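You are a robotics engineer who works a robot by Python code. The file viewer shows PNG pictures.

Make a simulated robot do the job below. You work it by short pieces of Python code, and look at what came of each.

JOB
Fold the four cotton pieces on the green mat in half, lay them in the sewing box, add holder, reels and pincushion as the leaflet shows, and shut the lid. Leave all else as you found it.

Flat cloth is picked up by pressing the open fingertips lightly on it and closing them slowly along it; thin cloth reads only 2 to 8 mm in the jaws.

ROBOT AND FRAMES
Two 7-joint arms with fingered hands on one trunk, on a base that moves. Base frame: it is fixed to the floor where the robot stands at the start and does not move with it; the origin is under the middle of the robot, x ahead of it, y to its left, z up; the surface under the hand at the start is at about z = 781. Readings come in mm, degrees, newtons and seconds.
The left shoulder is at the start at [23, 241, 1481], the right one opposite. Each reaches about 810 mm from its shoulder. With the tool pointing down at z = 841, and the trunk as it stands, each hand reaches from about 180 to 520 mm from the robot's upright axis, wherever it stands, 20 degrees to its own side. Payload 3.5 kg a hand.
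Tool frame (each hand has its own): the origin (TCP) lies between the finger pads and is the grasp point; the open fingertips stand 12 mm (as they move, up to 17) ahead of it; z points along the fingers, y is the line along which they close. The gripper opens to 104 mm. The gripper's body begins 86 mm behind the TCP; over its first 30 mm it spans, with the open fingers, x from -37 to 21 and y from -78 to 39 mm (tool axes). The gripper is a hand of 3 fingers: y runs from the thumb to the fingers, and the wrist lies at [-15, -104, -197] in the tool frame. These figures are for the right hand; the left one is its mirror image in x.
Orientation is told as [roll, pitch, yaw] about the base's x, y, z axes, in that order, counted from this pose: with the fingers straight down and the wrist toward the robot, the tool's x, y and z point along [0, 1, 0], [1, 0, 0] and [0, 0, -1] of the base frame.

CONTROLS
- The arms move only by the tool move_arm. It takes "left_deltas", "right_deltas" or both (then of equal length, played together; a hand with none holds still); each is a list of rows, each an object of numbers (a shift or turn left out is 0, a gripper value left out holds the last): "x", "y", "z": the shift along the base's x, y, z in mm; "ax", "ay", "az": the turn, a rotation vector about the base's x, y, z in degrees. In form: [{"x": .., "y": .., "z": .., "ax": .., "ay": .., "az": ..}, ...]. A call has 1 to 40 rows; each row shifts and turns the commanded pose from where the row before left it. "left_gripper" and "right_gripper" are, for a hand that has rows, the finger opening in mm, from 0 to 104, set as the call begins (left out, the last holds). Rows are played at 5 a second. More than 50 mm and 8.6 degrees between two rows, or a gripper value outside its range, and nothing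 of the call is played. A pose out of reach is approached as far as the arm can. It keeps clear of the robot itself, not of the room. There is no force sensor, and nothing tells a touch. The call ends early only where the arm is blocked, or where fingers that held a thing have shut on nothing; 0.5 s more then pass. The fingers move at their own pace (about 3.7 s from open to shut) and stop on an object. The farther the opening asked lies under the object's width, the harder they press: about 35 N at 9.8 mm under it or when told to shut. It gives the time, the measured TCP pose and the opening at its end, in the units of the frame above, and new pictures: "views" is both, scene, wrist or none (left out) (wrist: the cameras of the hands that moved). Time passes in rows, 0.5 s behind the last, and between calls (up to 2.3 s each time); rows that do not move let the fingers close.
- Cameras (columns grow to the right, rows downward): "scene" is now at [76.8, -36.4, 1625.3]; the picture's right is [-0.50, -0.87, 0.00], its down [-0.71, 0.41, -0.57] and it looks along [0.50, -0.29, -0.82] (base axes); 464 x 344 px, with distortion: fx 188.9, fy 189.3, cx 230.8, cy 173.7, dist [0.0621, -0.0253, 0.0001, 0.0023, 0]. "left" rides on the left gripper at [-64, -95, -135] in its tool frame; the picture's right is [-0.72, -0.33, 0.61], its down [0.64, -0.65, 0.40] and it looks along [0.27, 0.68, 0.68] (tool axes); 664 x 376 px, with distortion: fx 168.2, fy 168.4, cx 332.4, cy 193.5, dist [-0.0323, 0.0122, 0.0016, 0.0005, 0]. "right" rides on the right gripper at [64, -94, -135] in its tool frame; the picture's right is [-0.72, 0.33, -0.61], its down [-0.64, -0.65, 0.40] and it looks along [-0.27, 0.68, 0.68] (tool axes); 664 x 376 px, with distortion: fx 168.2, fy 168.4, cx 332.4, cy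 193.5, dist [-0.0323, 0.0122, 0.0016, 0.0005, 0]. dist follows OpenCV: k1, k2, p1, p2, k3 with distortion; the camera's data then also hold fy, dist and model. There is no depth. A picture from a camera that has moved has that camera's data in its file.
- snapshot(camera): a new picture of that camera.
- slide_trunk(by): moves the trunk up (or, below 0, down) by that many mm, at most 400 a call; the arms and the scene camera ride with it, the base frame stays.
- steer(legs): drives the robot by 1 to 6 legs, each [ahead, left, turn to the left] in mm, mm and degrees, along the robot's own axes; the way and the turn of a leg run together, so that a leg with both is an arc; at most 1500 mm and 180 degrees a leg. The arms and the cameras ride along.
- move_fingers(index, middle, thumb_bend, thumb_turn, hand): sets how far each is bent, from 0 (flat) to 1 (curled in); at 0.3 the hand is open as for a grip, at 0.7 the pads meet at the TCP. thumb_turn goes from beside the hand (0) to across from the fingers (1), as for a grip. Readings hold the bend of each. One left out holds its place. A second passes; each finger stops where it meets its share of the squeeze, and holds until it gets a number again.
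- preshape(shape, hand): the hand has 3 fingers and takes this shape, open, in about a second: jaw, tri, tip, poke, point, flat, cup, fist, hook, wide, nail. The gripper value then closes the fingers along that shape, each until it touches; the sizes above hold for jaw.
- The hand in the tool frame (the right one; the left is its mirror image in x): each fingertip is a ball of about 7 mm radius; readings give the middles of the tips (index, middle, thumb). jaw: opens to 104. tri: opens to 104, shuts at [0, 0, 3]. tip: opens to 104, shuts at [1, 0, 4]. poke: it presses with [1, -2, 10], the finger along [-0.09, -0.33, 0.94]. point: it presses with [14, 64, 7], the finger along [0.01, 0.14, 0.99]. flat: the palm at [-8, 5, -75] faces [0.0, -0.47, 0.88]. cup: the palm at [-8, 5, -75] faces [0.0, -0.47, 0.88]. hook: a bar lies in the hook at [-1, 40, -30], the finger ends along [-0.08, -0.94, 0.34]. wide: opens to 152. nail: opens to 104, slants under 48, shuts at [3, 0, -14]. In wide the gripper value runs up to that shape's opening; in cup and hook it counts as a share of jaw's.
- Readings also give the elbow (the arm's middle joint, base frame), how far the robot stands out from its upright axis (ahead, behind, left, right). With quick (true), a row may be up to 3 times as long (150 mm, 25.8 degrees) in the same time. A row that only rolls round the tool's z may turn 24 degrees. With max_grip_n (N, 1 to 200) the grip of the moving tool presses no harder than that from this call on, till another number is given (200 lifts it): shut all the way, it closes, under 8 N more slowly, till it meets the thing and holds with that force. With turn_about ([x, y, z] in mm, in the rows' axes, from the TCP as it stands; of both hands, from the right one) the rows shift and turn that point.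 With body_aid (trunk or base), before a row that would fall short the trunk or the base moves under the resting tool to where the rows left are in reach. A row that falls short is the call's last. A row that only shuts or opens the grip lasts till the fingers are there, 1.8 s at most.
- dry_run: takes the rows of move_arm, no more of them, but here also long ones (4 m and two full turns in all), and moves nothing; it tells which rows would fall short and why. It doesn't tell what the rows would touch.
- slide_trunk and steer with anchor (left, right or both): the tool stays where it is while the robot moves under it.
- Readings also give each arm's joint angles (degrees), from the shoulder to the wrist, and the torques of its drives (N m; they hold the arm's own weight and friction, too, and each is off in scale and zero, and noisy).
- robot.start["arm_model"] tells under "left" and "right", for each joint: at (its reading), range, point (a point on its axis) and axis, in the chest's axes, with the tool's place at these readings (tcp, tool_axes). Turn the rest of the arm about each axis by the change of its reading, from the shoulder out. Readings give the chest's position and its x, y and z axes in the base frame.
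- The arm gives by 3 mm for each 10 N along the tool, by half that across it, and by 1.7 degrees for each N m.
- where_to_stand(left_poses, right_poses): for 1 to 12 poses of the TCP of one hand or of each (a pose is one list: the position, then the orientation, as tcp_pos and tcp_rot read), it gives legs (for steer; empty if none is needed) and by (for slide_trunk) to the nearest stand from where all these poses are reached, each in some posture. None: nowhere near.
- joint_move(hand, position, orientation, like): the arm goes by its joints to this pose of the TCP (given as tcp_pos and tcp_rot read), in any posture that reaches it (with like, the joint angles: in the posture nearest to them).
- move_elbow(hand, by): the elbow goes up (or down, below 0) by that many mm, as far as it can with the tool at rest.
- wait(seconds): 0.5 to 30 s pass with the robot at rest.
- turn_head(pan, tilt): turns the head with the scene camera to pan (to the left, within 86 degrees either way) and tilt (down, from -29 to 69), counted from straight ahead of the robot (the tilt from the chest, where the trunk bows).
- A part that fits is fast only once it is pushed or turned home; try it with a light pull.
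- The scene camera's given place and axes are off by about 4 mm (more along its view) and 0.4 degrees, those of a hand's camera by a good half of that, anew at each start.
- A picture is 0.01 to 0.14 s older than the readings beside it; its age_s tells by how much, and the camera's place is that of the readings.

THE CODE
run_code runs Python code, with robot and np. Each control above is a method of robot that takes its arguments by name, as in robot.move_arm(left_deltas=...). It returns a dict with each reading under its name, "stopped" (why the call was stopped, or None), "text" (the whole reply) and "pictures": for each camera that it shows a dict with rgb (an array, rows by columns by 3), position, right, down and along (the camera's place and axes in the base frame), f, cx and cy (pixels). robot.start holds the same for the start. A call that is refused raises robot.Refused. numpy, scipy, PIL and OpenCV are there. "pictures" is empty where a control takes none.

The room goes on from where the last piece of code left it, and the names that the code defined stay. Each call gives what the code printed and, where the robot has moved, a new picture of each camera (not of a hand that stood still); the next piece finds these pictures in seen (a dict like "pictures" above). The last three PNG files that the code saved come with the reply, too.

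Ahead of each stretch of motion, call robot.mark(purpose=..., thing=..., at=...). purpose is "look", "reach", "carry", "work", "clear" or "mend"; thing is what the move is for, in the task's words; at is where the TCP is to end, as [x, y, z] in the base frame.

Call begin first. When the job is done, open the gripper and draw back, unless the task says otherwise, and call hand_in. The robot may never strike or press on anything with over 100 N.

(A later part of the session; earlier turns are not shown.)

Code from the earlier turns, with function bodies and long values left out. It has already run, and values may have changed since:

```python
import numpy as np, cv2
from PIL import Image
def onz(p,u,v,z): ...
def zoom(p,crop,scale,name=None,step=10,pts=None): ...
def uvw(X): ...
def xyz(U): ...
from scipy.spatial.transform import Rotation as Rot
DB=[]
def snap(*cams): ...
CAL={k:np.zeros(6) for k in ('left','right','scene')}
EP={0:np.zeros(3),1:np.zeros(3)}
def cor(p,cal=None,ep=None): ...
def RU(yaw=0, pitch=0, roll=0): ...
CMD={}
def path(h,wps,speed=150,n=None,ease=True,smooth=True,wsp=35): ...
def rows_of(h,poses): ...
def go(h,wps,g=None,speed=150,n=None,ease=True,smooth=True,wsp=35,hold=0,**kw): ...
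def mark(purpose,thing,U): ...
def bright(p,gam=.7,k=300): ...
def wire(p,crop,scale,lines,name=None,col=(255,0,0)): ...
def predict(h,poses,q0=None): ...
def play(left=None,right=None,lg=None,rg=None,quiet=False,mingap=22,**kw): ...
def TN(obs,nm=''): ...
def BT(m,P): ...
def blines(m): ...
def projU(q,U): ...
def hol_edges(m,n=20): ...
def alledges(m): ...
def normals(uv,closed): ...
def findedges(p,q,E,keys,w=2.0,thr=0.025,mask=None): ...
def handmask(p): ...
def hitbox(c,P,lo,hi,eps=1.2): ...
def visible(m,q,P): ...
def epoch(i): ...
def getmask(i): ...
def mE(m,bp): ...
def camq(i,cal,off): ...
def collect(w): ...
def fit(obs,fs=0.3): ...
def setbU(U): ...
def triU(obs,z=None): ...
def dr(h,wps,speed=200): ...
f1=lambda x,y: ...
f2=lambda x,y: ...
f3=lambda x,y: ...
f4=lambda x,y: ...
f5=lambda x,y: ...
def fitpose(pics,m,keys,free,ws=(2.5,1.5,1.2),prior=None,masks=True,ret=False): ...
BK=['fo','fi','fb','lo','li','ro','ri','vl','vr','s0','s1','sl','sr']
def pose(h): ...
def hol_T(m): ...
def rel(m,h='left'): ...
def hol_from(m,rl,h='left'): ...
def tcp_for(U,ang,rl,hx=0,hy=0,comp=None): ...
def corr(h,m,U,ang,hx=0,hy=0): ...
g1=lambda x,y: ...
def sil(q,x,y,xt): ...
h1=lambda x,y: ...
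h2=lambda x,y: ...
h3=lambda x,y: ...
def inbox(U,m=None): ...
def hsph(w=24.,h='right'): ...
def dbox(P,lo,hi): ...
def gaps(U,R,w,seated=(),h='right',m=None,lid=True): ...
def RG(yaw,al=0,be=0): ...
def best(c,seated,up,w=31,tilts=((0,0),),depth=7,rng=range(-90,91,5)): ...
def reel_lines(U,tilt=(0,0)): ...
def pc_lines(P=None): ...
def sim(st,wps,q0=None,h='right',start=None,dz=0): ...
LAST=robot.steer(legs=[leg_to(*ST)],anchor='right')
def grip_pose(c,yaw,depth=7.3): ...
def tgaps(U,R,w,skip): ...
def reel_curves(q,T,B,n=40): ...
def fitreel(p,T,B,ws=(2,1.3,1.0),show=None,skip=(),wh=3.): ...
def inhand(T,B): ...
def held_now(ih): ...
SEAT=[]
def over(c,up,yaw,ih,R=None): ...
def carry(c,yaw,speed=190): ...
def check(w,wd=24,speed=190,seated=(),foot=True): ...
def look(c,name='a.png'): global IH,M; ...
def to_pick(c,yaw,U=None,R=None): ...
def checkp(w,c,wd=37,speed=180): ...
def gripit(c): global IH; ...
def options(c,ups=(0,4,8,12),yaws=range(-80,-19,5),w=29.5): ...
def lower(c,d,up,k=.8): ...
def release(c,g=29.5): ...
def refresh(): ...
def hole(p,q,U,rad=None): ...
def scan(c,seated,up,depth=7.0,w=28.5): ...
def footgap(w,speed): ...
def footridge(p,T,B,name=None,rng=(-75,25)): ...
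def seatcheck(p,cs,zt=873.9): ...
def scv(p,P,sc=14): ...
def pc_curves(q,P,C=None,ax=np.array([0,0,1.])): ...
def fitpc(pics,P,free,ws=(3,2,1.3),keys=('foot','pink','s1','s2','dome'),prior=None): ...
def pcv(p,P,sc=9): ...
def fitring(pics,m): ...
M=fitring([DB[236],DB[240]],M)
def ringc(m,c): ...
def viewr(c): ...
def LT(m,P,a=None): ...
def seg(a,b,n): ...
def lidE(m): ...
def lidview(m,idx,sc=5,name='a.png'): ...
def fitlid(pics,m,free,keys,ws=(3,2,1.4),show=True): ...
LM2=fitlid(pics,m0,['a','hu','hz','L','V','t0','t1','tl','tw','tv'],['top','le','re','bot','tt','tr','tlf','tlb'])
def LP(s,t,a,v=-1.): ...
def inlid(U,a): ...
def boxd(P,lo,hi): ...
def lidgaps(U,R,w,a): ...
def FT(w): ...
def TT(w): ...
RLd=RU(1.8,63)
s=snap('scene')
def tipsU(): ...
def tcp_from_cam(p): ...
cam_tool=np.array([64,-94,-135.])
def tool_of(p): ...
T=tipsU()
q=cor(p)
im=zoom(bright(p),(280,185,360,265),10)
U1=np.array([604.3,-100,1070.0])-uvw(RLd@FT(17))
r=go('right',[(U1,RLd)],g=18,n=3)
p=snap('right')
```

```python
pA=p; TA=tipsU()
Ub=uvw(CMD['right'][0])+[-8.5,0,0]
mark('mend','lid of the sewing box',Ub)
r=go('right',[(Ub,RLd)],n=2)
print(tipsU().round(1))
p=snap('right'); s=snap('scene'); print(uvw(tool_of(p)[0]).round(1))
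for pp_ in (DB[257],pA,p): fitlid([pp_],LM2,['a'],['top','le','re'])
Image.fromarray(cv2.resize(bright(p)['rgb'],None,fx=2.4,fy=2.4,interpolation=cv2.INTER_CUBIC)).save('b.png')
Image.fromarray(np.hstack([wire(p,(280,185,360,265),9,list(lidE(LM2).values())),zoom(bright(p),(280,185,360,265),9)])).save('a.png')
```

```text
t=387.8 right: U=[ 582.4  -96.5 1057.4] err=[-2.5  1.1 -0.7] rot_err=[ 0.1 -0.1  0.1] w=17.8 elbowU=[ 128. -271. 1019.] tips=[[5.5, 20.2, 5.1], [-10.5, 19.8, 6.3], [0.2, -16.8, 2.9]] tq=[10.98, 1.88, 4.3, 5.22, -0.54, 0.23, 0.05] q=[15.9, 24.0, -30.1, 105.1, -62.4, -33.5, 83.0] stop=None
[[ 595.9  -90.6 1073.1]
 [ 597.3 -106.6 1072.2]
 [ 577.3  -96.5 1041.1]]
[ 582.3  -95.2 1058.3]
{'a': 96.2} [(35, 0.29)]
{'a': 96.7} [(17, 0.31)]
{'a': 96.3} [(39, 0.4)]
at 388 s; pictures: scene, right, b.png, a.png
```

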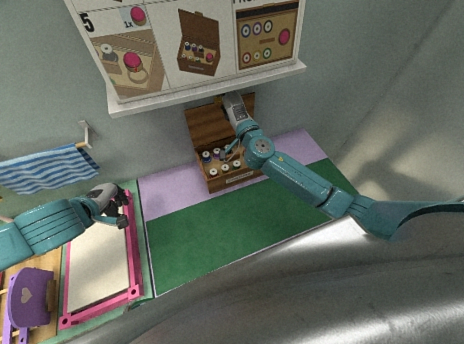

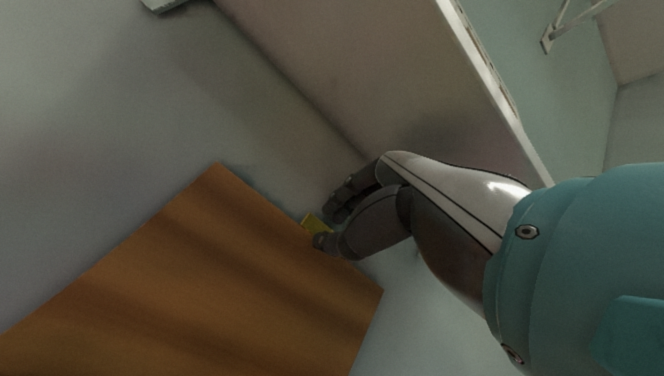

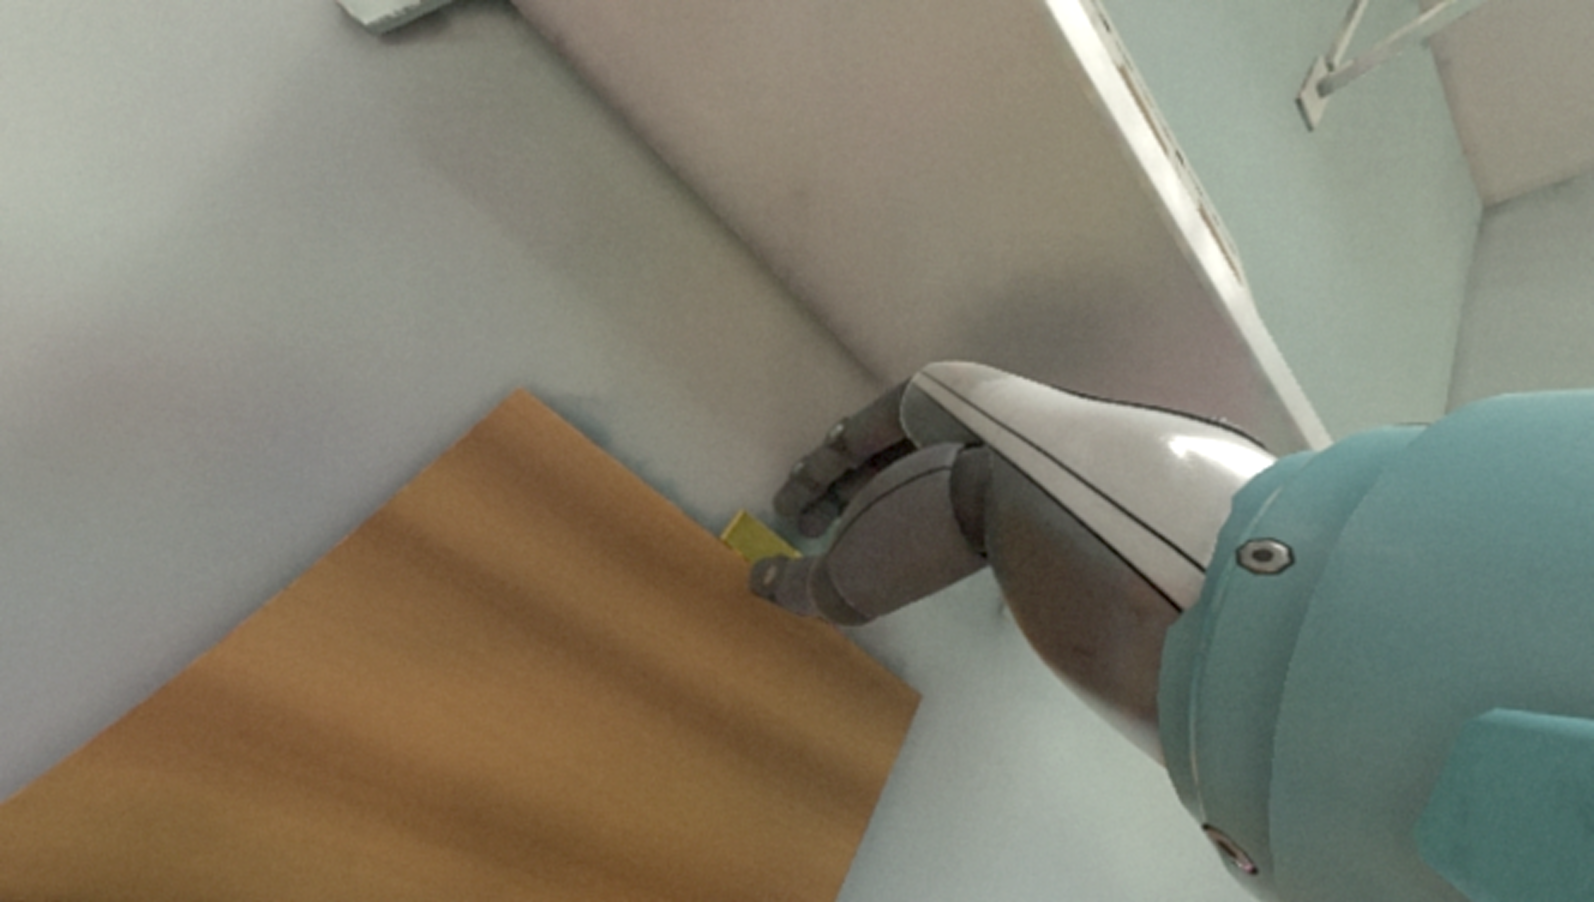

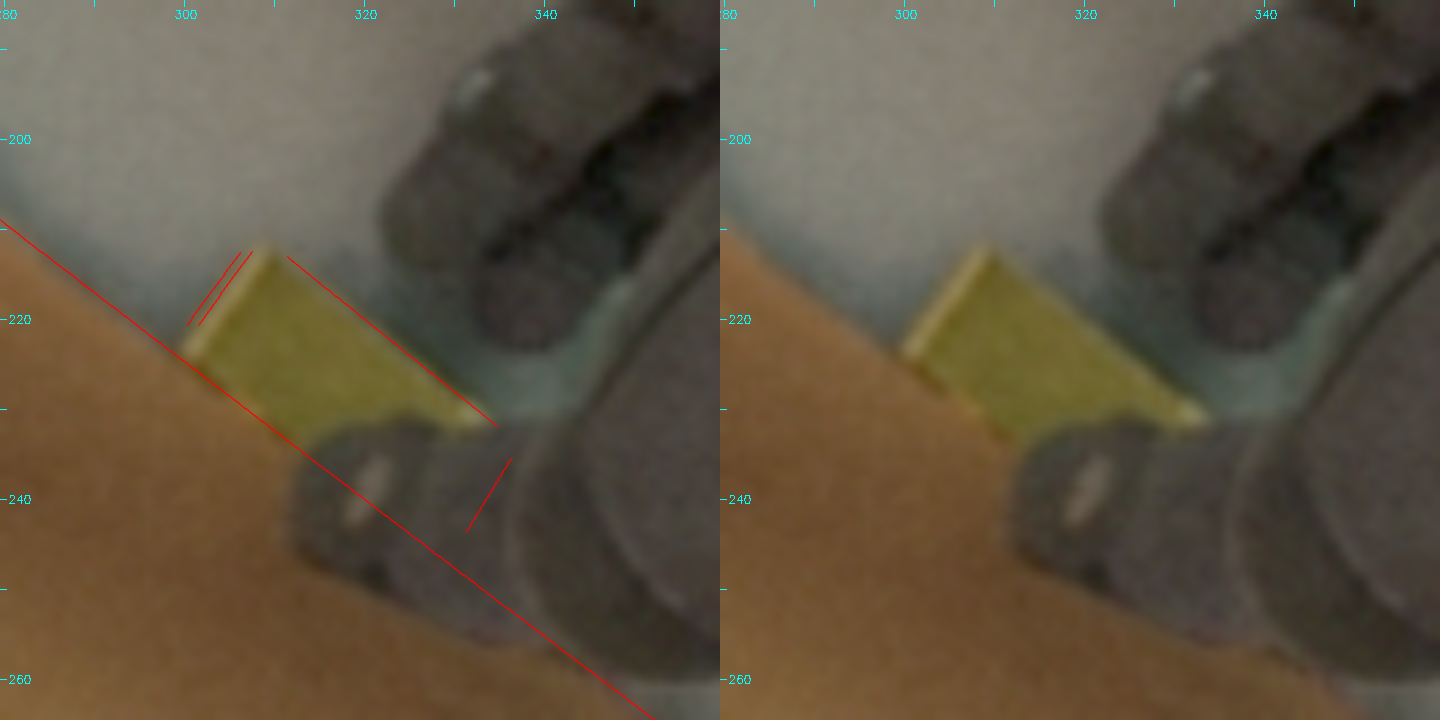

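```python
print(EP, p.get('ep'), DB[237].get('ep'), CAL)
q=cor(p)
print('junction on z=1167',[uvw(onz(q,*x,1167.)).round(1) for x in [(215,2),(290,84),(366,159)]])
print('front lower edge',[uvw(onz(q,*x,1167.)).round(1) for x in [(437,3),(490,93),(545,183)]])
print([ (i,DB[i].get('ep')) for i in (1,2,36,37,44,45,48,49,65,66,69,70,130,131,196,197,204)])
Msave=dict(M)
for idx in ((36,37),(44,45,48,49),(65,66,69,70,74),(130,131),(196,197)):
    ps_=[DB[i] for i in idx]
    try:
        mb=fitpose(ps_,dict(Msave,bu=505),BK,['bu','bv','ba'])
        M.update({k:mb[k] for k in('bu','bv','ba')})
        m=fitlid(ps_,LM2,['a'],['top','le','re','tt'],ws=(5,3,2,1.4)); print(idx,'tab top',LT(m,[m['L']+m['tl'],0,0]).round(1))
    except Exception as e: print(idx,e)
    M.update(Msave)
```

```text
{0: array([ 0.35189554, -0.38173701,  0.02343266]), 1: array([0., 0., 0.])} None None {'left': array([0.15077147, 1.86346881, 2.42675735, 0.0718587 , 0.17737873,
       0.31620826]), 'right': array([ 0.22275702,  2.98479829,  2.31257966, -0.05499447,  0.15738292,
       -0.02931998]), 'scene': array([-0.36863873,  0.61351291, -6.51413564, -0.51919002, -0.07278476,
       -0.37534168])}
junction on z=1167 [array([ 603.5,  135.3, 1167. ]), array([ 613.2,   36.1, 1167. ]), array([ 613.3,  -97.8, 1167. ])]
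front lower edge [array([ 470.1,  -36.1, 1167. ]), array([ 471.8,  -95. , 1167. ]), array([ 473.8, -179.7, 1167. ])]
[(1, 1), (2, 1), (36, None), (37, None), (44, None), (45, None), (48, None), (49, None), (65, None), (66, None), (69, None), (70, None), (130, None), (131, None), (196, None), (197, None), (204, None)]
{'bu': 502.63, 'bv': -102.95, 'ba': 1.24} [(117, 0.11), (106, 0.2)]
{'a': 95.8} [(24, 0.8), (14, 0.95)]
(36, 37) tab top [[ 600.7 -100.8 1059.9]]
{'bu': 504.49, 'bv': -103.1, 'ba': 0.53} [(102, 0.61), (115, 0.93), (193, 0.18), (185, 0.32)]
{'a': 94.8} [(22, 0.79), (16, 0.83), (22, 0.65), (18, 0.71)]
(44, 45, 48, 49) tab top [[ 599.7 -102.2 1060.2]]
{'bu': 505.94, 'bv': -102.83, 'ba': 0.49} [(195, 0.88), (183, 0.69), (168, 0.25), (143, 0.35), (160, 0.39)]
{'a': 95.4} [(17, 0.72), (15, 0.42), (22, 0.33), (17, 1.32), (32, 0.29)]
(65, 66, 69, 70, 74) tab top [[ 602.9 -102.  1060. ]]
{'bu': 505.01, 'bv': -103.17, 'ba': 1.5} [(135, 0.29), (115, 0.21)]
{'a': 95.5} [(13, 0.68), (10, 0.75)]
(130, 131) tab top [[ 602.3 -100.6 1060. ]]
{'bu': 504.83, 'bv': -103.14, 'ba': 1.47} [(136, 0.21), (121, 0.3)]
{'a': 93.3} [(15, 0.63), (14, 0.62)]
(196, 197) tab top [[ 595.4 -100.8 1060.5]]
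at 388 s; pictures: none, as the robot has not moved
```

```python
l=snap('left'); s=snap('scene'); q=cor(l)
mb=fitpose([l,s],M,BK,['bu','bv','ba'])
fitpose([DB[256],DB[255]],M,BK,['bu','bv','ba'])
Image.fromarray(wire(l,(390,0,664,250),4,blines(M))).save('a.png')
# mat edge
im=l['rgb'].astype(float); pts=[]
for x in range(420,650,20):
    col=im[:,x]; gr=col[:,1]-col[:,0]; ys=[y for y in range(5,300) if gr[y]>15 and gr[y:y+12].min()>15]
    if ys: pts.append(uvw(onz(q,x,ys[0]-.5,784.)).round(1))
print(np.array(pts)[:,:2].tolist())
print('box front corners',BT(M,[[-78,123.3,782],[-78,-123.3,782]]).round(1))
Uw=BT(M,[0,120.55,879.5])[0]; print(Uw)
for y in (-88.2,):
    R=RU(y); print(dr('left',[([450,140,935],RU(y/2)),(Uw+[0,0,35],R),(Uw,R)]))
    print({k:round(float(v),1) for k,v in gaps(Uw,R,26,SEAT,h='left').items()})
```

```text
{'bu': 509.82, 'bv': -101.27, 'ba': 1.84} [(98, 0.1), (99, 0.2)]
{'bu': 509.98, 'bv': -101.34, 'ba': 1.81} [(97, 0.11), (107, 0.2)]
[[405.7, 200.2], [407.2, 159.8], [407.4, 122.6], [408.7, 86.0], [409.0, 52.7], [409.5, 21.3], [410.4, -8.0], [410.5, -33.6], [411.0, -56.9], [411.9, -78.0], [412.0, -95.7], [412.4, -111.6]]
box front corners [[ 426.8   18.6  782. ]
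 [ 434.7 -227.9  782. ]]
[504.8713741   18.28918675 879.5       ]
(['every row is in reach'], '', array([ 300.,  278., 1164.]), array([ 69.,  -3., -86.,  38., 104., -52., -63.]))
{'front': 58.0, 'back': 52.1, 'right': 192.9, 'left': 10.2, 'lid': 49.6, 'handle': 50.9, 'green': 77.5, 'yellow': 40.1, 'red': 17.3, 'black': 75.0, 'purple': 36.0, 'blue': 10.9, 'shelf': 42.5, 'wall': 47.4}
at 388 s; pictures: scene, a.png
```

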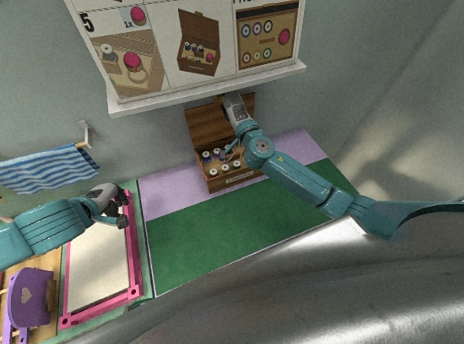

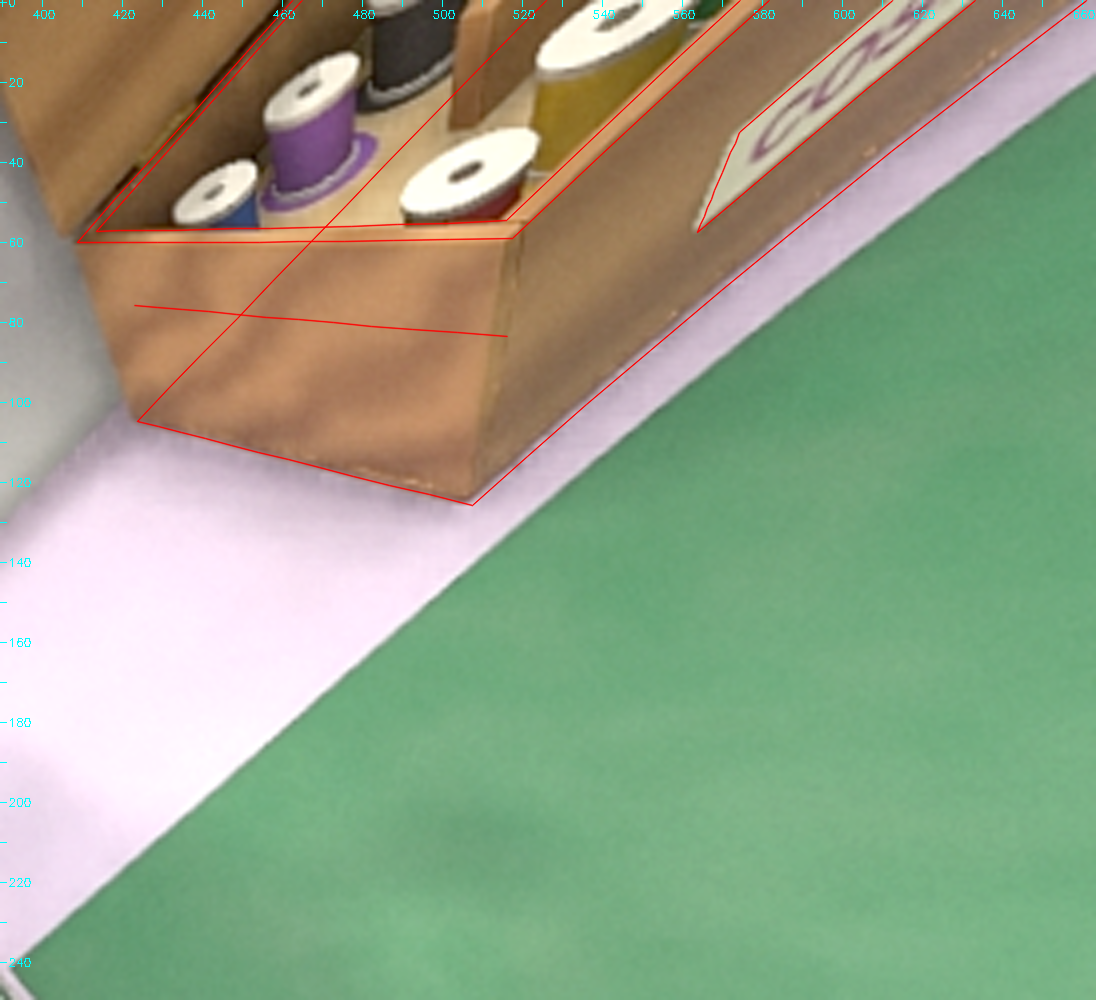

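```python
M.update(bu=509.4,bv=-101.7,ba=1.83)
vax=xyz([0,1,0])-xyz([0,0,0])
def RLw(t,y=-88.2): return Rot.from_rotvec(np.radians(-t)*vax).as_matrix()@RU(y)
Ur_=np.array([580.5,-97.6,1059.5])
def spheres(U,R,w,h): 
    S=hsph(w,h); return np.array([U+uvw(R@s[:3]) for s in S]),S[:,3]
PR,rR=spheres(Ur_,RLd,18,'right')
for t in (0,15,25):
    R=RLw(t); Uw=BT(M,[-3,120.55,877.5])[0]
    w=[([440,150,935],RLw(t*.5,-48)),([485,45,922],RLw(t,-82)),(Uw+[-6,0,26],R),(Uw,R)]
    ps=path('left',w,170,None,True,True,38); mn={}; hh_=999
    for P,R_ in ps:
        g=gaps(uvw(P),R_,26,SEAT,h='left')
        for k_,v_ in g.items(): mn[k_]=min(mn.get(k_,999),round(float(v_)))
        PL,rL=spheres(uvw(P),R_,26,'left'); hh_=min(hh_,(np.linalg.norm(PL[:,None]-PR[None],axis=2)-rL[:,None]-rR[None]).min())
    print(t,len(ps),mn,'hands',round(hh_)); print('  tips',[ (Uw+uvw(R@np.array(x))).round(1) for x in LAST['left_fingertips']]); print('  ',dr('left',w))
    print('  elbows',[z[1].round().tolist() for z in predict('left',ps)][::3])
```

```text
0 15 {'front': 53, 'back': 55, 'right': 193, 'left': 10, 'lid': 52, 'handle': 51, 'green': 76, 'yellow': 39, 'red': 15, 'black': 75, 'purple': 37, 'blue': 12, 'shelf': -4, 'wall': 50} hands 51
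  tips [array([ 4.970e+02, -7.000e-01,  8.736e+02]), array([ 5.146e+02, -3.000e-01,  8.731e+02]), array([501.9,  39.3, 875.1])]
   (['every row is in reach'], '', array([ 301.,  281., 1165.]), array([ 69.,  -3., -88.,  39., 106., -51., -63.]))
  elbows [[190.0, 546.0, 1178.0], [216.0, 528.0, 1183.0], [260.0, 487.0, 1196.0], [301.0, 417.0, 1207.0], [307.0, 303.0, 1175.0]]
15 16 {'front': 49, 'back': 56, 'right': 193, 'left': 10, 'lid': 67, 'handle': 51, 'green': 74, 'yellow': 36, 'red': 13, 'black': 78, 'purple': 40, 'blue': 13, 'shelf': 15, 'wall': 90} hands 31
  tips [array([ 4.982e+02, -7.000e-01,  8.723e+02]), array([ 5.153e+02, -3.000e-01,  8.764e+02]), array([502.5,  39.3, 875. ])]
   (['every row is in reach'], '', array([ 314.,  327., 1193.]), array([  77.,    6., -109.,   63.,   97.,  -26.,  -43.]))
  elbows [[190.0, 546.0, 1177.0], [211.0, 530.0, 1179.0], [246.0, 499.0, 1187.0], [289.0, 446.0, 1208.0], [321.0, 357.0, 1230.0], [314.0, 327.0, 1192.0]]
25 16 {'front': 42, 'back': 56, 'right': 192, 'left': 10, 'lid': 66, 'handle': 51, 'green': 72, 'yellow': 34, 'red': 11, 'black': 80, 'purple': 41, 'blue': 14, 'shelf': 41, 'wall': 90} hands 23
  tips [array([ 4.991e+02, -7.000e-01,  8.716e+02]), array([ 5.153e+02, -3.000e-01,  8.786e+02]), array([503. ,  39.3, 875.1])]
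   (['every row is in reach'], '', array([ 323.,  325., 1223.]), array([  84.,    4., -124.,   73.,   57.,  -12.,    3.]))
  elbows [[190.0, 546.0, 1177.0], [209.0, 530.0, 1176.0], [241.0, 501.0, 1180.0], [282.0, 452.0, 1197.0], [319.0, 368.0, 1229.0], [323.0, 325.0, 1223.0]]
at 388 s; pictures: scene
```

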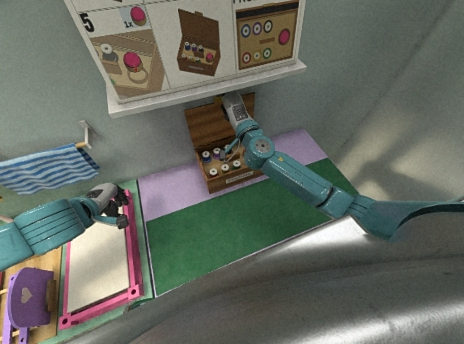

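```python
t=21; Rw=RLw(t); Uw=BT(M,[-1,120.55,877.5])[0]+[0,-0.6,0]
w=[([438,150,930],RLw(t*.55,-48)),([486,52,914],RLw(t,-82)),(Uw+[-3,0,25],Rw)]
ps=path('left',w,170,None,True,True,36); o=predict('left',ps); ok=True
for (P,R_),z in zip(ps+[(xyz(Uw),Rw),(xyz(Uw-[16,0,0]),Rw)],o+[o[-1]]*2):
    U=uvw(P); g=gaps(U,R_,26,SEAT,h='left'); n=min(g,key=g.get)
    PL,rL=spheres(U,R_,26,'left'); D_=np.linalg.norm(PL[:,None]-PR[None],axis=2)-rL[:,None]-rR[None]; i,j=np.unravel_index(D_.argmin(),D_.shape)
    wr=U+uvw(R_@np.array([15,-104,-197.])); fa=np.linspace(wr,z[1],15); fg=(boxd(fa,[467,-285,1167],[620,174,1500])-48).min()
    print(U.round(),n,round(g[n]),'hands',round(D_.min()),i,j,'forearm-shelf',round(fg),z[2].round())
    ok&= g[n]>5 and D_.min()>15 and fg>12
print(ok)
```

```text
[394. 264. 931.] shelf 142 hands 232 59 59 forearm-shelf 166 [ 60.  53. -88. 127.  22. -71.  76.]
[397. 256. 931.] shelf 137 hands 230 59 59 forearm-shelf 163 [ 61.  52. -88. 127.  22. -69.  74.]
[402. 242. 931.] shelf 129 hands 226 59 59 forearm-shelf 158 [ 61.  51. -89. 126.  21. -67.  70.]
[408. 224. 931.] shelf 120 hands 209 16 59 forearm-shelf 150 [ 62.  49. -90. 124.  21. -63.  66.]
[415. 206. 930.] shelf 113 hands 189 16 59 forearm-shelf 140 [ 64.  47. -92. 122.  21. -59.  61.]
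[422. 188. 930.] shelf 106 hands 168 16 59 forearm-shelf 130 [ 65.  45. -93. 119.  22. -55.  55.]
[430. 170. 930.] shelf 96 hands 149 16 59 forearm-shelf 118 [ 67.  42. -94. 116.  24. -50.  50.]
[437. 151. 930.] shelf 87 hands 130 16 59 forearm-shelf 104 [ 69.  40. -96. 113.  26. -45.  44.]
[446. 133. 929.] shelf 77 hands 112 16 59 forearm-shelf 89 [ 72.  36. -99. 109.  29. -42.  38.]
[454. 116. 927.] shelf 69 hands 95 16 59 forearm-shelf 74 [  75.   32. -101.  105.   33.  -38.   32.]
[463.  98. 924.] shelf 59 hands 78 50 59 forearm-shelf 60 [  78.   28. -105.  101.   37.  -33.   25.]
[473.  78. 920.] left 41 hands 61 50 59 forearm-shelf 48 [  81.   23. -109.   95.   43.  -28.   18.]
[484.  57. 915.] left 23 hands 45 50 59 forearm-shelf 37 [  85.   17. -114.   88.   50.  -22.   10.]
[493.  37. 909.] left 12 hands 34 50 59 forearm-shelf 26 [  88.   10. -121.   81.   62.  -16.    2.]
[499.  23. 904.] left 12 hands 30 50 59 forearm-shelf 18 [  91.    4. -128.   76.   75.  -11.   -5.]
[502.  18. 902.] left 14 hands 29 50 59 forearm-shelf 15 [  93.    2. -131.   74.   85.   -8.  -13.]
[505.  18. 878.] left 11 hands 44 51 59 forearm-shelf 23 [  93.    2. -131.   74.   85.   -8.  -13.]
[489.  18. 878.] red 1 hands 36 50 59 forearm-shelf 32 [  93.    2. -131.   74.   85.   -8.  -13.]
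False
at 388 s; pictures: none, as the robot has not moved
```

```python
uax=xyz([1,0,0])-xyz([0,0,0])
def RLw2(t,pt,y=-88.2): return Rot.from_rotvec(np.radians(-t)*vax).as_matrix()@RU(y,pt)
def evalL(t,pt,verbose=False,du=-1):
    Rw=RLw2(t,pt); Uw=BT(M,[du,120.55,877.5])[0]+[0,-0.6,0]
    w=[([438,150,928],RLw2(t*.55,pt*.5,-48)),([484,56,912],RLw2(t,pt,-82)),(Uw+[-3,2,24],Rw),(Uw,Rw)]
    ps=path('left',w,170,None,True,True,36); o=predict('left',ps); mn={}
    for (P,R_),z in zip(ps,o):
        U=uvw(P); g=gaps(U,R_,26,SEAT,h='left')
        PL,rL=spheres(U,R_,26,'left'); g['hands']=(np.linalg.norm(PL[:,None]-PR[None],axis=2)-rL[:,None]-rR[None]).min()
        wr=U+uvw(R_@np.array([15,-104,-197.])); fa=np.linspace(wr,z[1],15); g['fore']=(boxd(fa,[467,-285,1167],[620,174,1500])-48).min()
        g['towel']=(boxd(fa,[515,285,1000],[620,700,1110])-48).min()
        for k_,v_ in g.items(): mn[k_]=min(mn.get(k_,999),round(float(v_)))
    Q=np.array([z[2] for z in o])
    print(t,pt,{k:v for k,v in mn.items() if v<45},'q',Q[-1].round(),'min|q6|',abs(Q[:,5]).min().round(),'maxstep',abs(np.diff(Q,axis=0)).max().round(),'elbow',o[-1][1].round())
    return w,Uw,Rw
for t in (5,12,20,30):
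    for pt in (0,10,20): evalL(t,pt)
```

```text
5 0 {'left': 11, 'yellow': 38, 'red': 16, 'purple': 36, 'blue': 11, 'shelf': 10, 'fore': 2} q [ 71.   1. -94.  48. 104. -43. -58.] min|q6| 32.0 maxstep 19.0 elbow [ 305.  301. 1170.]
5 10 {'left': 10, 'yellow': 42, 'red': 17, 'purple': 40, 'blue': 12, 'shelf': 34, 'fore': 26} q [ 69.   5. -93.  49. 120. -39. -73.] min|q6| 11.0 maxstep 42.0 elbow [ 300.  322. 1158.]
5 20 {'left': 9, 'red': 18, 'purple': 44, 'blue': 13, 'fore': 29, 'towel': 36} q [  84.   -4. -147.   45.   43.   40.   50.] min|q6| 6.0 maxstep 15.0 elbow [ 319.  287. 1214.]
12 0 {'left': 11, 'yellow': 37, 'red': 15, 'purple': 37, 'blue': 11, 'shelf': 17, 'hands': 41, 'fore': 8} q [  75.    4. -105.   59.  102.  -31.  -49.] min|q6| 24.0 maxstep 22.0 elbow [ 312.  321. 1185.]
12 10 {'left': 10, 'yellow': 40, 'red': 16, 'purple': 41, 'blue': 13, 'shelf': 39, 'fore': 1} q [  93.   -7. -147.   59.   52.   25.   41.] min|q6| 7.0 maxstep 19.0 elbow [ 325.  273. 1258.]
12 20 {'left': 9, 'yellow': 44, 'red': 18, 'blue': 15, 'fore': 43} q [  82.    3. -135.   54.   32.   29.   43.] min|q6| 0.0 maxstep 12.0 elbow [ 319.  318. 1209.]
20 0 {'left': 11, 'yellow': 36, 'red': 14, 'purple': 39, 'blue': 12, 'shelf': 31, 'hands': 33, 'fore': 14} q [  86.    2. -127.   68.   98.  -11.  -31.] min|q6| 8.0 maxstep 23.0 elbow [ 324.  313. 1232.]
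20 10 {'left': 10, 'yellow': 39, 'red': 15, 'purple': 43, 'blue': 13, 'hands': 43, 'fore': 26} q [  88.    2. -136.   66.   42.   10.   29.] min|q6| 1.0 maxstep 10.0 elbow [ 325.  316. 1236.]
20 20 {'left': 9, 'yellow': 42, 'red': 16, 'blue': 16} q [  77.    9. -120.   61.   14.   19.   41.] min|q6| 4.0 maxstep 10.0 elbow [ 310.  350. 1188.]
30 0 {'front': 40, 'left': 11, 'yellow': 33, 'red': 12, 'purple': 41, 'blue': 12, 'hands': 26} q [  81.    7. -120.   76.   35.  -17.   16.] min|q6| 17.0 maxstep 8.0 elbow [ 319.  335. 1209.]
30 10 {'front': 41, 'left': 10, 'yellow': 37, 'red': 13, 'blue': 15, 'hands': 38} q [  78.   11. -119.   74.   15.   -3.   32.] min|q6| 3.0 maxstep 9.0 elbow [ 312.  356. 1195.]
30 20 {'front': 41, 'left': 9, 'yellow': 41, 'red': 14, 'blue': 18} q [  69.   15. -106.   68.   -9.   10.   42.] min|q6| 2.0 maxstep 9.0 elbow [ 292.  376. 1155.]
at 388 s; pictures: none, as the robot has not moved
```

```python
w,Uw,Rw=evalL(29,0,du=1)
Uw=Uw+[0,0,-1.2]
w=w[:3]
psL=path('left',w,170,None,True,True,36)
psR=path('right',[(Ur_,RLd)],n=2); psR+= [psR[-1]]*(len(psL)-len(psR))
print([l_ for l_ in robot.dry_run(left_deltas=rows_of('left',psL),right_deltas=rows_of('right',psR))['text'].split('\n') if 'fingertips' not in l_])
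mark('reach','side wall of the sewing box (to draw it off the room wall)',Uw)
r=play(left=psL,right=psR)
print(tipsU().round(1))
l=snap('left'); p=snap('right'); s=snap('scene')
mb=fitpose([l],M,BK,['bu','bv','ba'])
Image.fromarray(wire(l,(180,90,480,376),4,blines(M))).save('a.png')
```

```text
29 0 {'front': 43, 'left': 11, 'yellow': 34, 'red': 14, 'purple': 39, 'blue': 11, 'hands': 28, 'fore': 41} q [  82.    6. -122.   74.   39.  -15.   15.] min|q6| 15.0 maxstep 9.0 elbow [ 320.  331. 1214.]
['every row is in reach']
t=391.5 left: U=[504.2  20.4 901.3] err=[ 0.7  0.2 -0.2] rot_err=[-0.1  0.1  0.1] w=25.7 elbowU=[ 323.  341. 1230.] tips=[[-6.2, 19.2, 3.9], [11.4, 19.4, 4.4], [0.0, -20.6, 2.4]] tq=[12.55, -0.06, 6.02, 0.28, -0.23, 0.29, 0.11] q=[85.5, 7.7, -120.4, 79.3, 41.7, -17.4, 13.9] stop=None
t=391.5 right: U=[ 580.2  -97.4 1059.5] err=[-0.3  0.2  0. ] rot_err=[ 0.  0. -0.] w=17.2 elbowU=[ 126. -273. 1019.] tips=[[5.8, 16.2, 4.1], [-10.6, 16.7, 4.9], [0.2, -16.8, 2.9]] tq=[7.96, 2.24, 3.47, 4.85, -0.44, 0.14, 0.1] q=[15.6, 24.4, -30.1, 106.2, -61.5, -34.0, 82.0] stop=None
[[ 591.   -91.2 1072.1]
 [ 592.5 -107.6 1072.1]
 [ 575.2  -97.3 1043.2]]
{'bu': 509.42, 'bv': -102.28, 'ba': 1.95} [(171, 0.19)]
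at 391 s; pictures: scene, left, a.png
```

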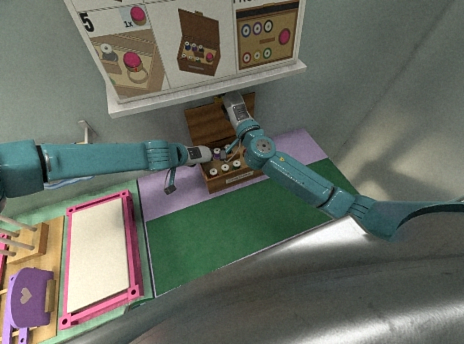

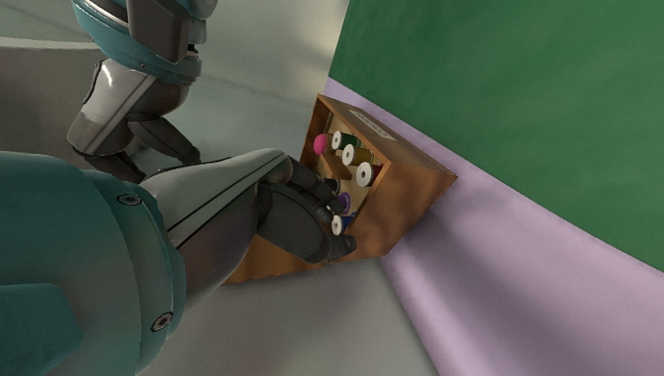

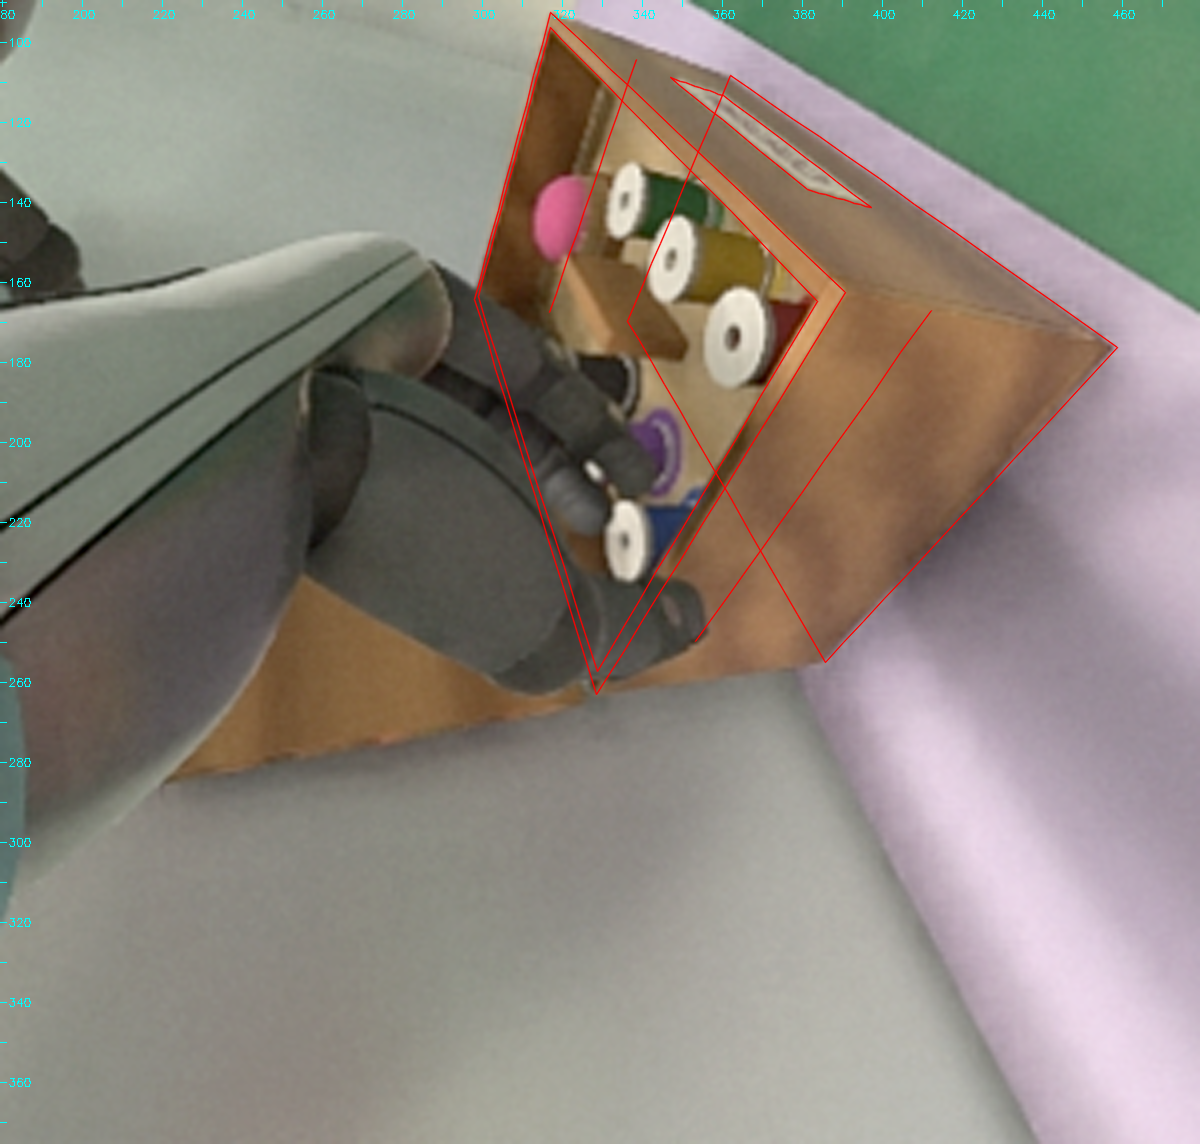

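```python
Uw=np.array([Uw[0],17.7,Uw[2]]); print(Uw)
r=go('left',[(Uw+[0,0,12],Rw),(Uw,Rw)],speed=60)
r=play(left=[CMD['left']],lg=0,max_grip_n=25)
l=snap('left'); mb=fitpose([l],M,BK,['bu','bv','ba'])
Image.fromarray(wire(l,(220,100,460,300),5,blines(M))).save('a.png')
```

```text
[506.54983481  17.7        876.3       ]
t=392.6 left: U=[506.1  18.  876.2] err=[-0.4  0.3 -0.1] rot_err=[-0.1  0.1  0.1] w=25.7 elbowU=[ 320.  333. 1210.] tips=[[-6.2, 19.2, 3.9], [11.4, 19.4, 4.4], [0.0, -20.6, 2.4]] tq=[12.59, -0.94, 5.41, -0.37, -0.01, 0.42, 0.05] q=[81.7, 6.0, -120.5, 74.3, 40.2, -15.4, 13.1] stop=None
t=394.5 left: U=[506.2  17.2 876. ] err=[-0.4 -0.5 -0.3] rot_err=[-0.2  0.2  0.1] w=0.0 elbowU=[ 320.  332. 1210.] tips=[[-6.9, 6.8, 3.9], [11.3, 7.1, 3.8], [0.2, -9.1, 1.8]] tq=[12.7, 0.8, 5.13, -0.68, -0.2, 0.03, -0.01] q=[81.7, 5.9, -120.6, 74.1, 40.3, -15.2, 13.0] stop=None
{'bu': 509.28, 'bv': -102.15, 'ba': 1.87} [(175, 0.2)]
at 394 s; pictures: scene, left, a.png
```

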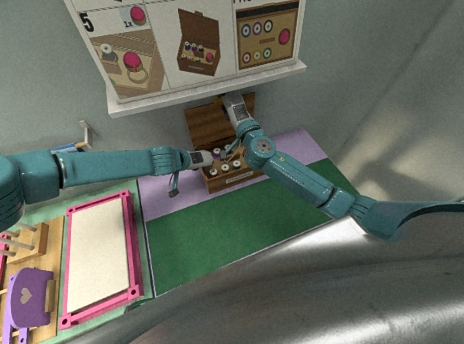

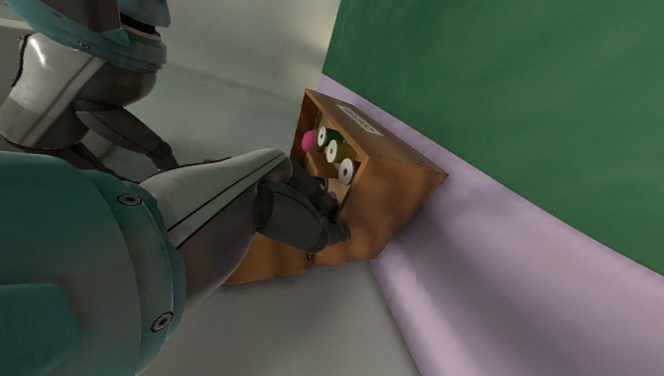

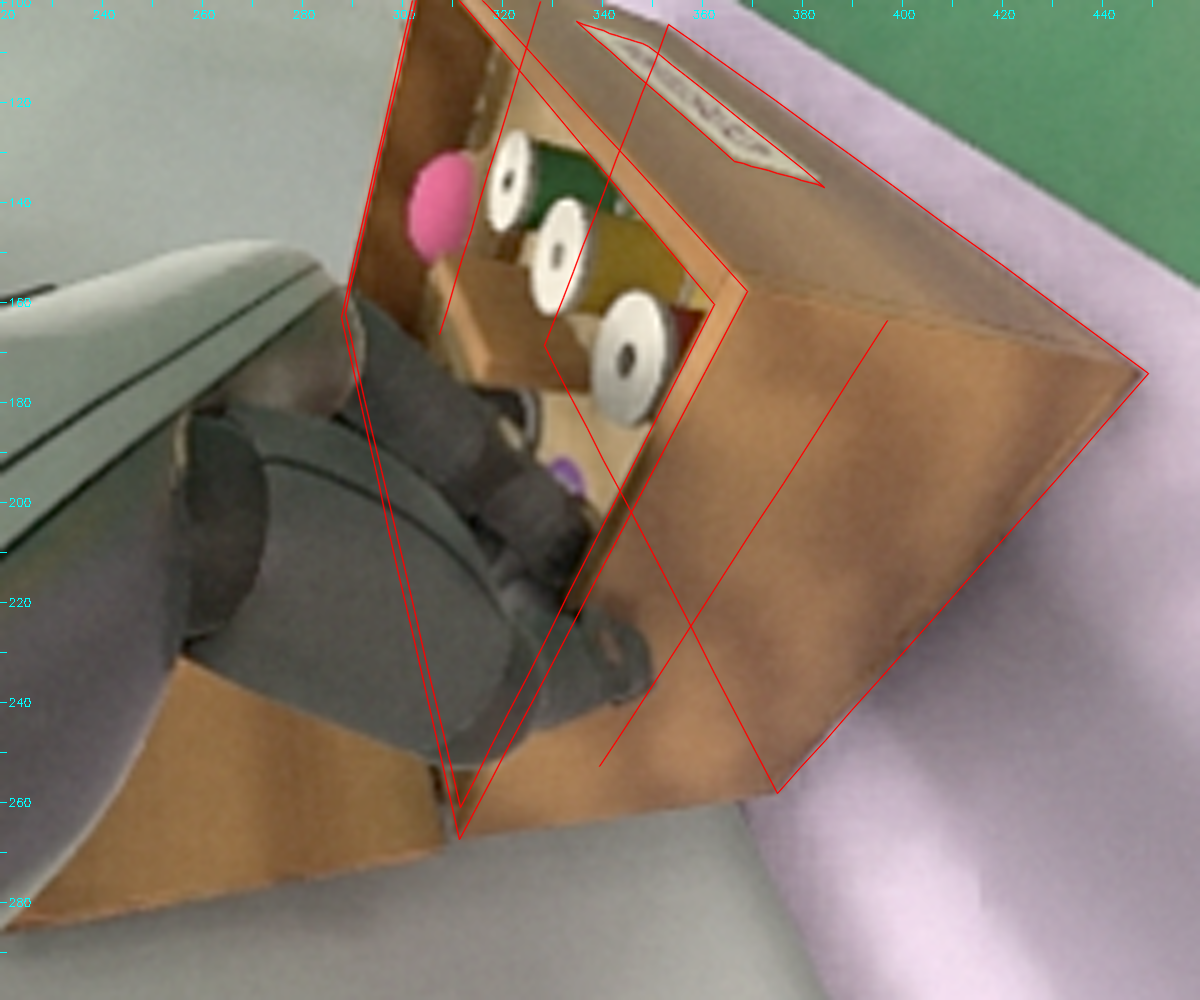

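```python
zax=np.array([0,0,1.])
Rw2=Rot.from_rotvec(np.radians(-4)*zax).as_matrix()@Rw
Uw2=Uw+[-16,-0.4,0]
mark('work','sewing box (draw it off the room wall)',Uw2)
r=go('left',[(Uw+[-5,0,0],Rot.from_rotvec(np.radians(-3)*zax).as_matrix()@Rw),(Uw2,Rw2)],n=6)
l=snap('left'); p=snap('right'); s=snap('scene')
best=None
for bu,ba in ((494,2),(497,3.5),(500,5)):
    mb=fitpose([l,s],dict(M,bu=bu,ba=ba),BK,['bu','bv','ba'])
Image.fromarray(wire(l,(220,60,460,300),4,blines(mb))).save('a.png')
Image.fromarray(zoom(bright(p),(200,150,400,310),6)).save('b.png')
```

```text
t=396.3 left: U=[490.5  17.9 875.7] err=[-0.   0.6 -0.6] rot_err=[-0.1 -0.2  0.1] w=0.0 elbowU=[ 320.  340. 1212.] tips=[[-4.4, 6.4, 4.4], [10.7, 4.9, 3.1], [0.2, -9.1, 1.8]] tq=[12.13, -1.82, 5.53, 0.38, -0.09, 0.53, 0.0] q=[82.1, 7.3, -121.2, 77.5, 39.3, -14.1, 11.4] stop=None
{'bu': 490.85, 'bv': -104.1, 'ba': 1.48} [(104, 0.4), (84, 0.34)]
{'bu': 498.77, 'bv': -102.47, 'ba': 4.15} [(119, 0.59), (94, 0.54)]
{'bu': 501.81, 'bv': -100.97, 'ba': 5.86} [(171, 0.19), (95, 0.29)]
at 396 s; pictures: scene, left, a.png, b.png
```

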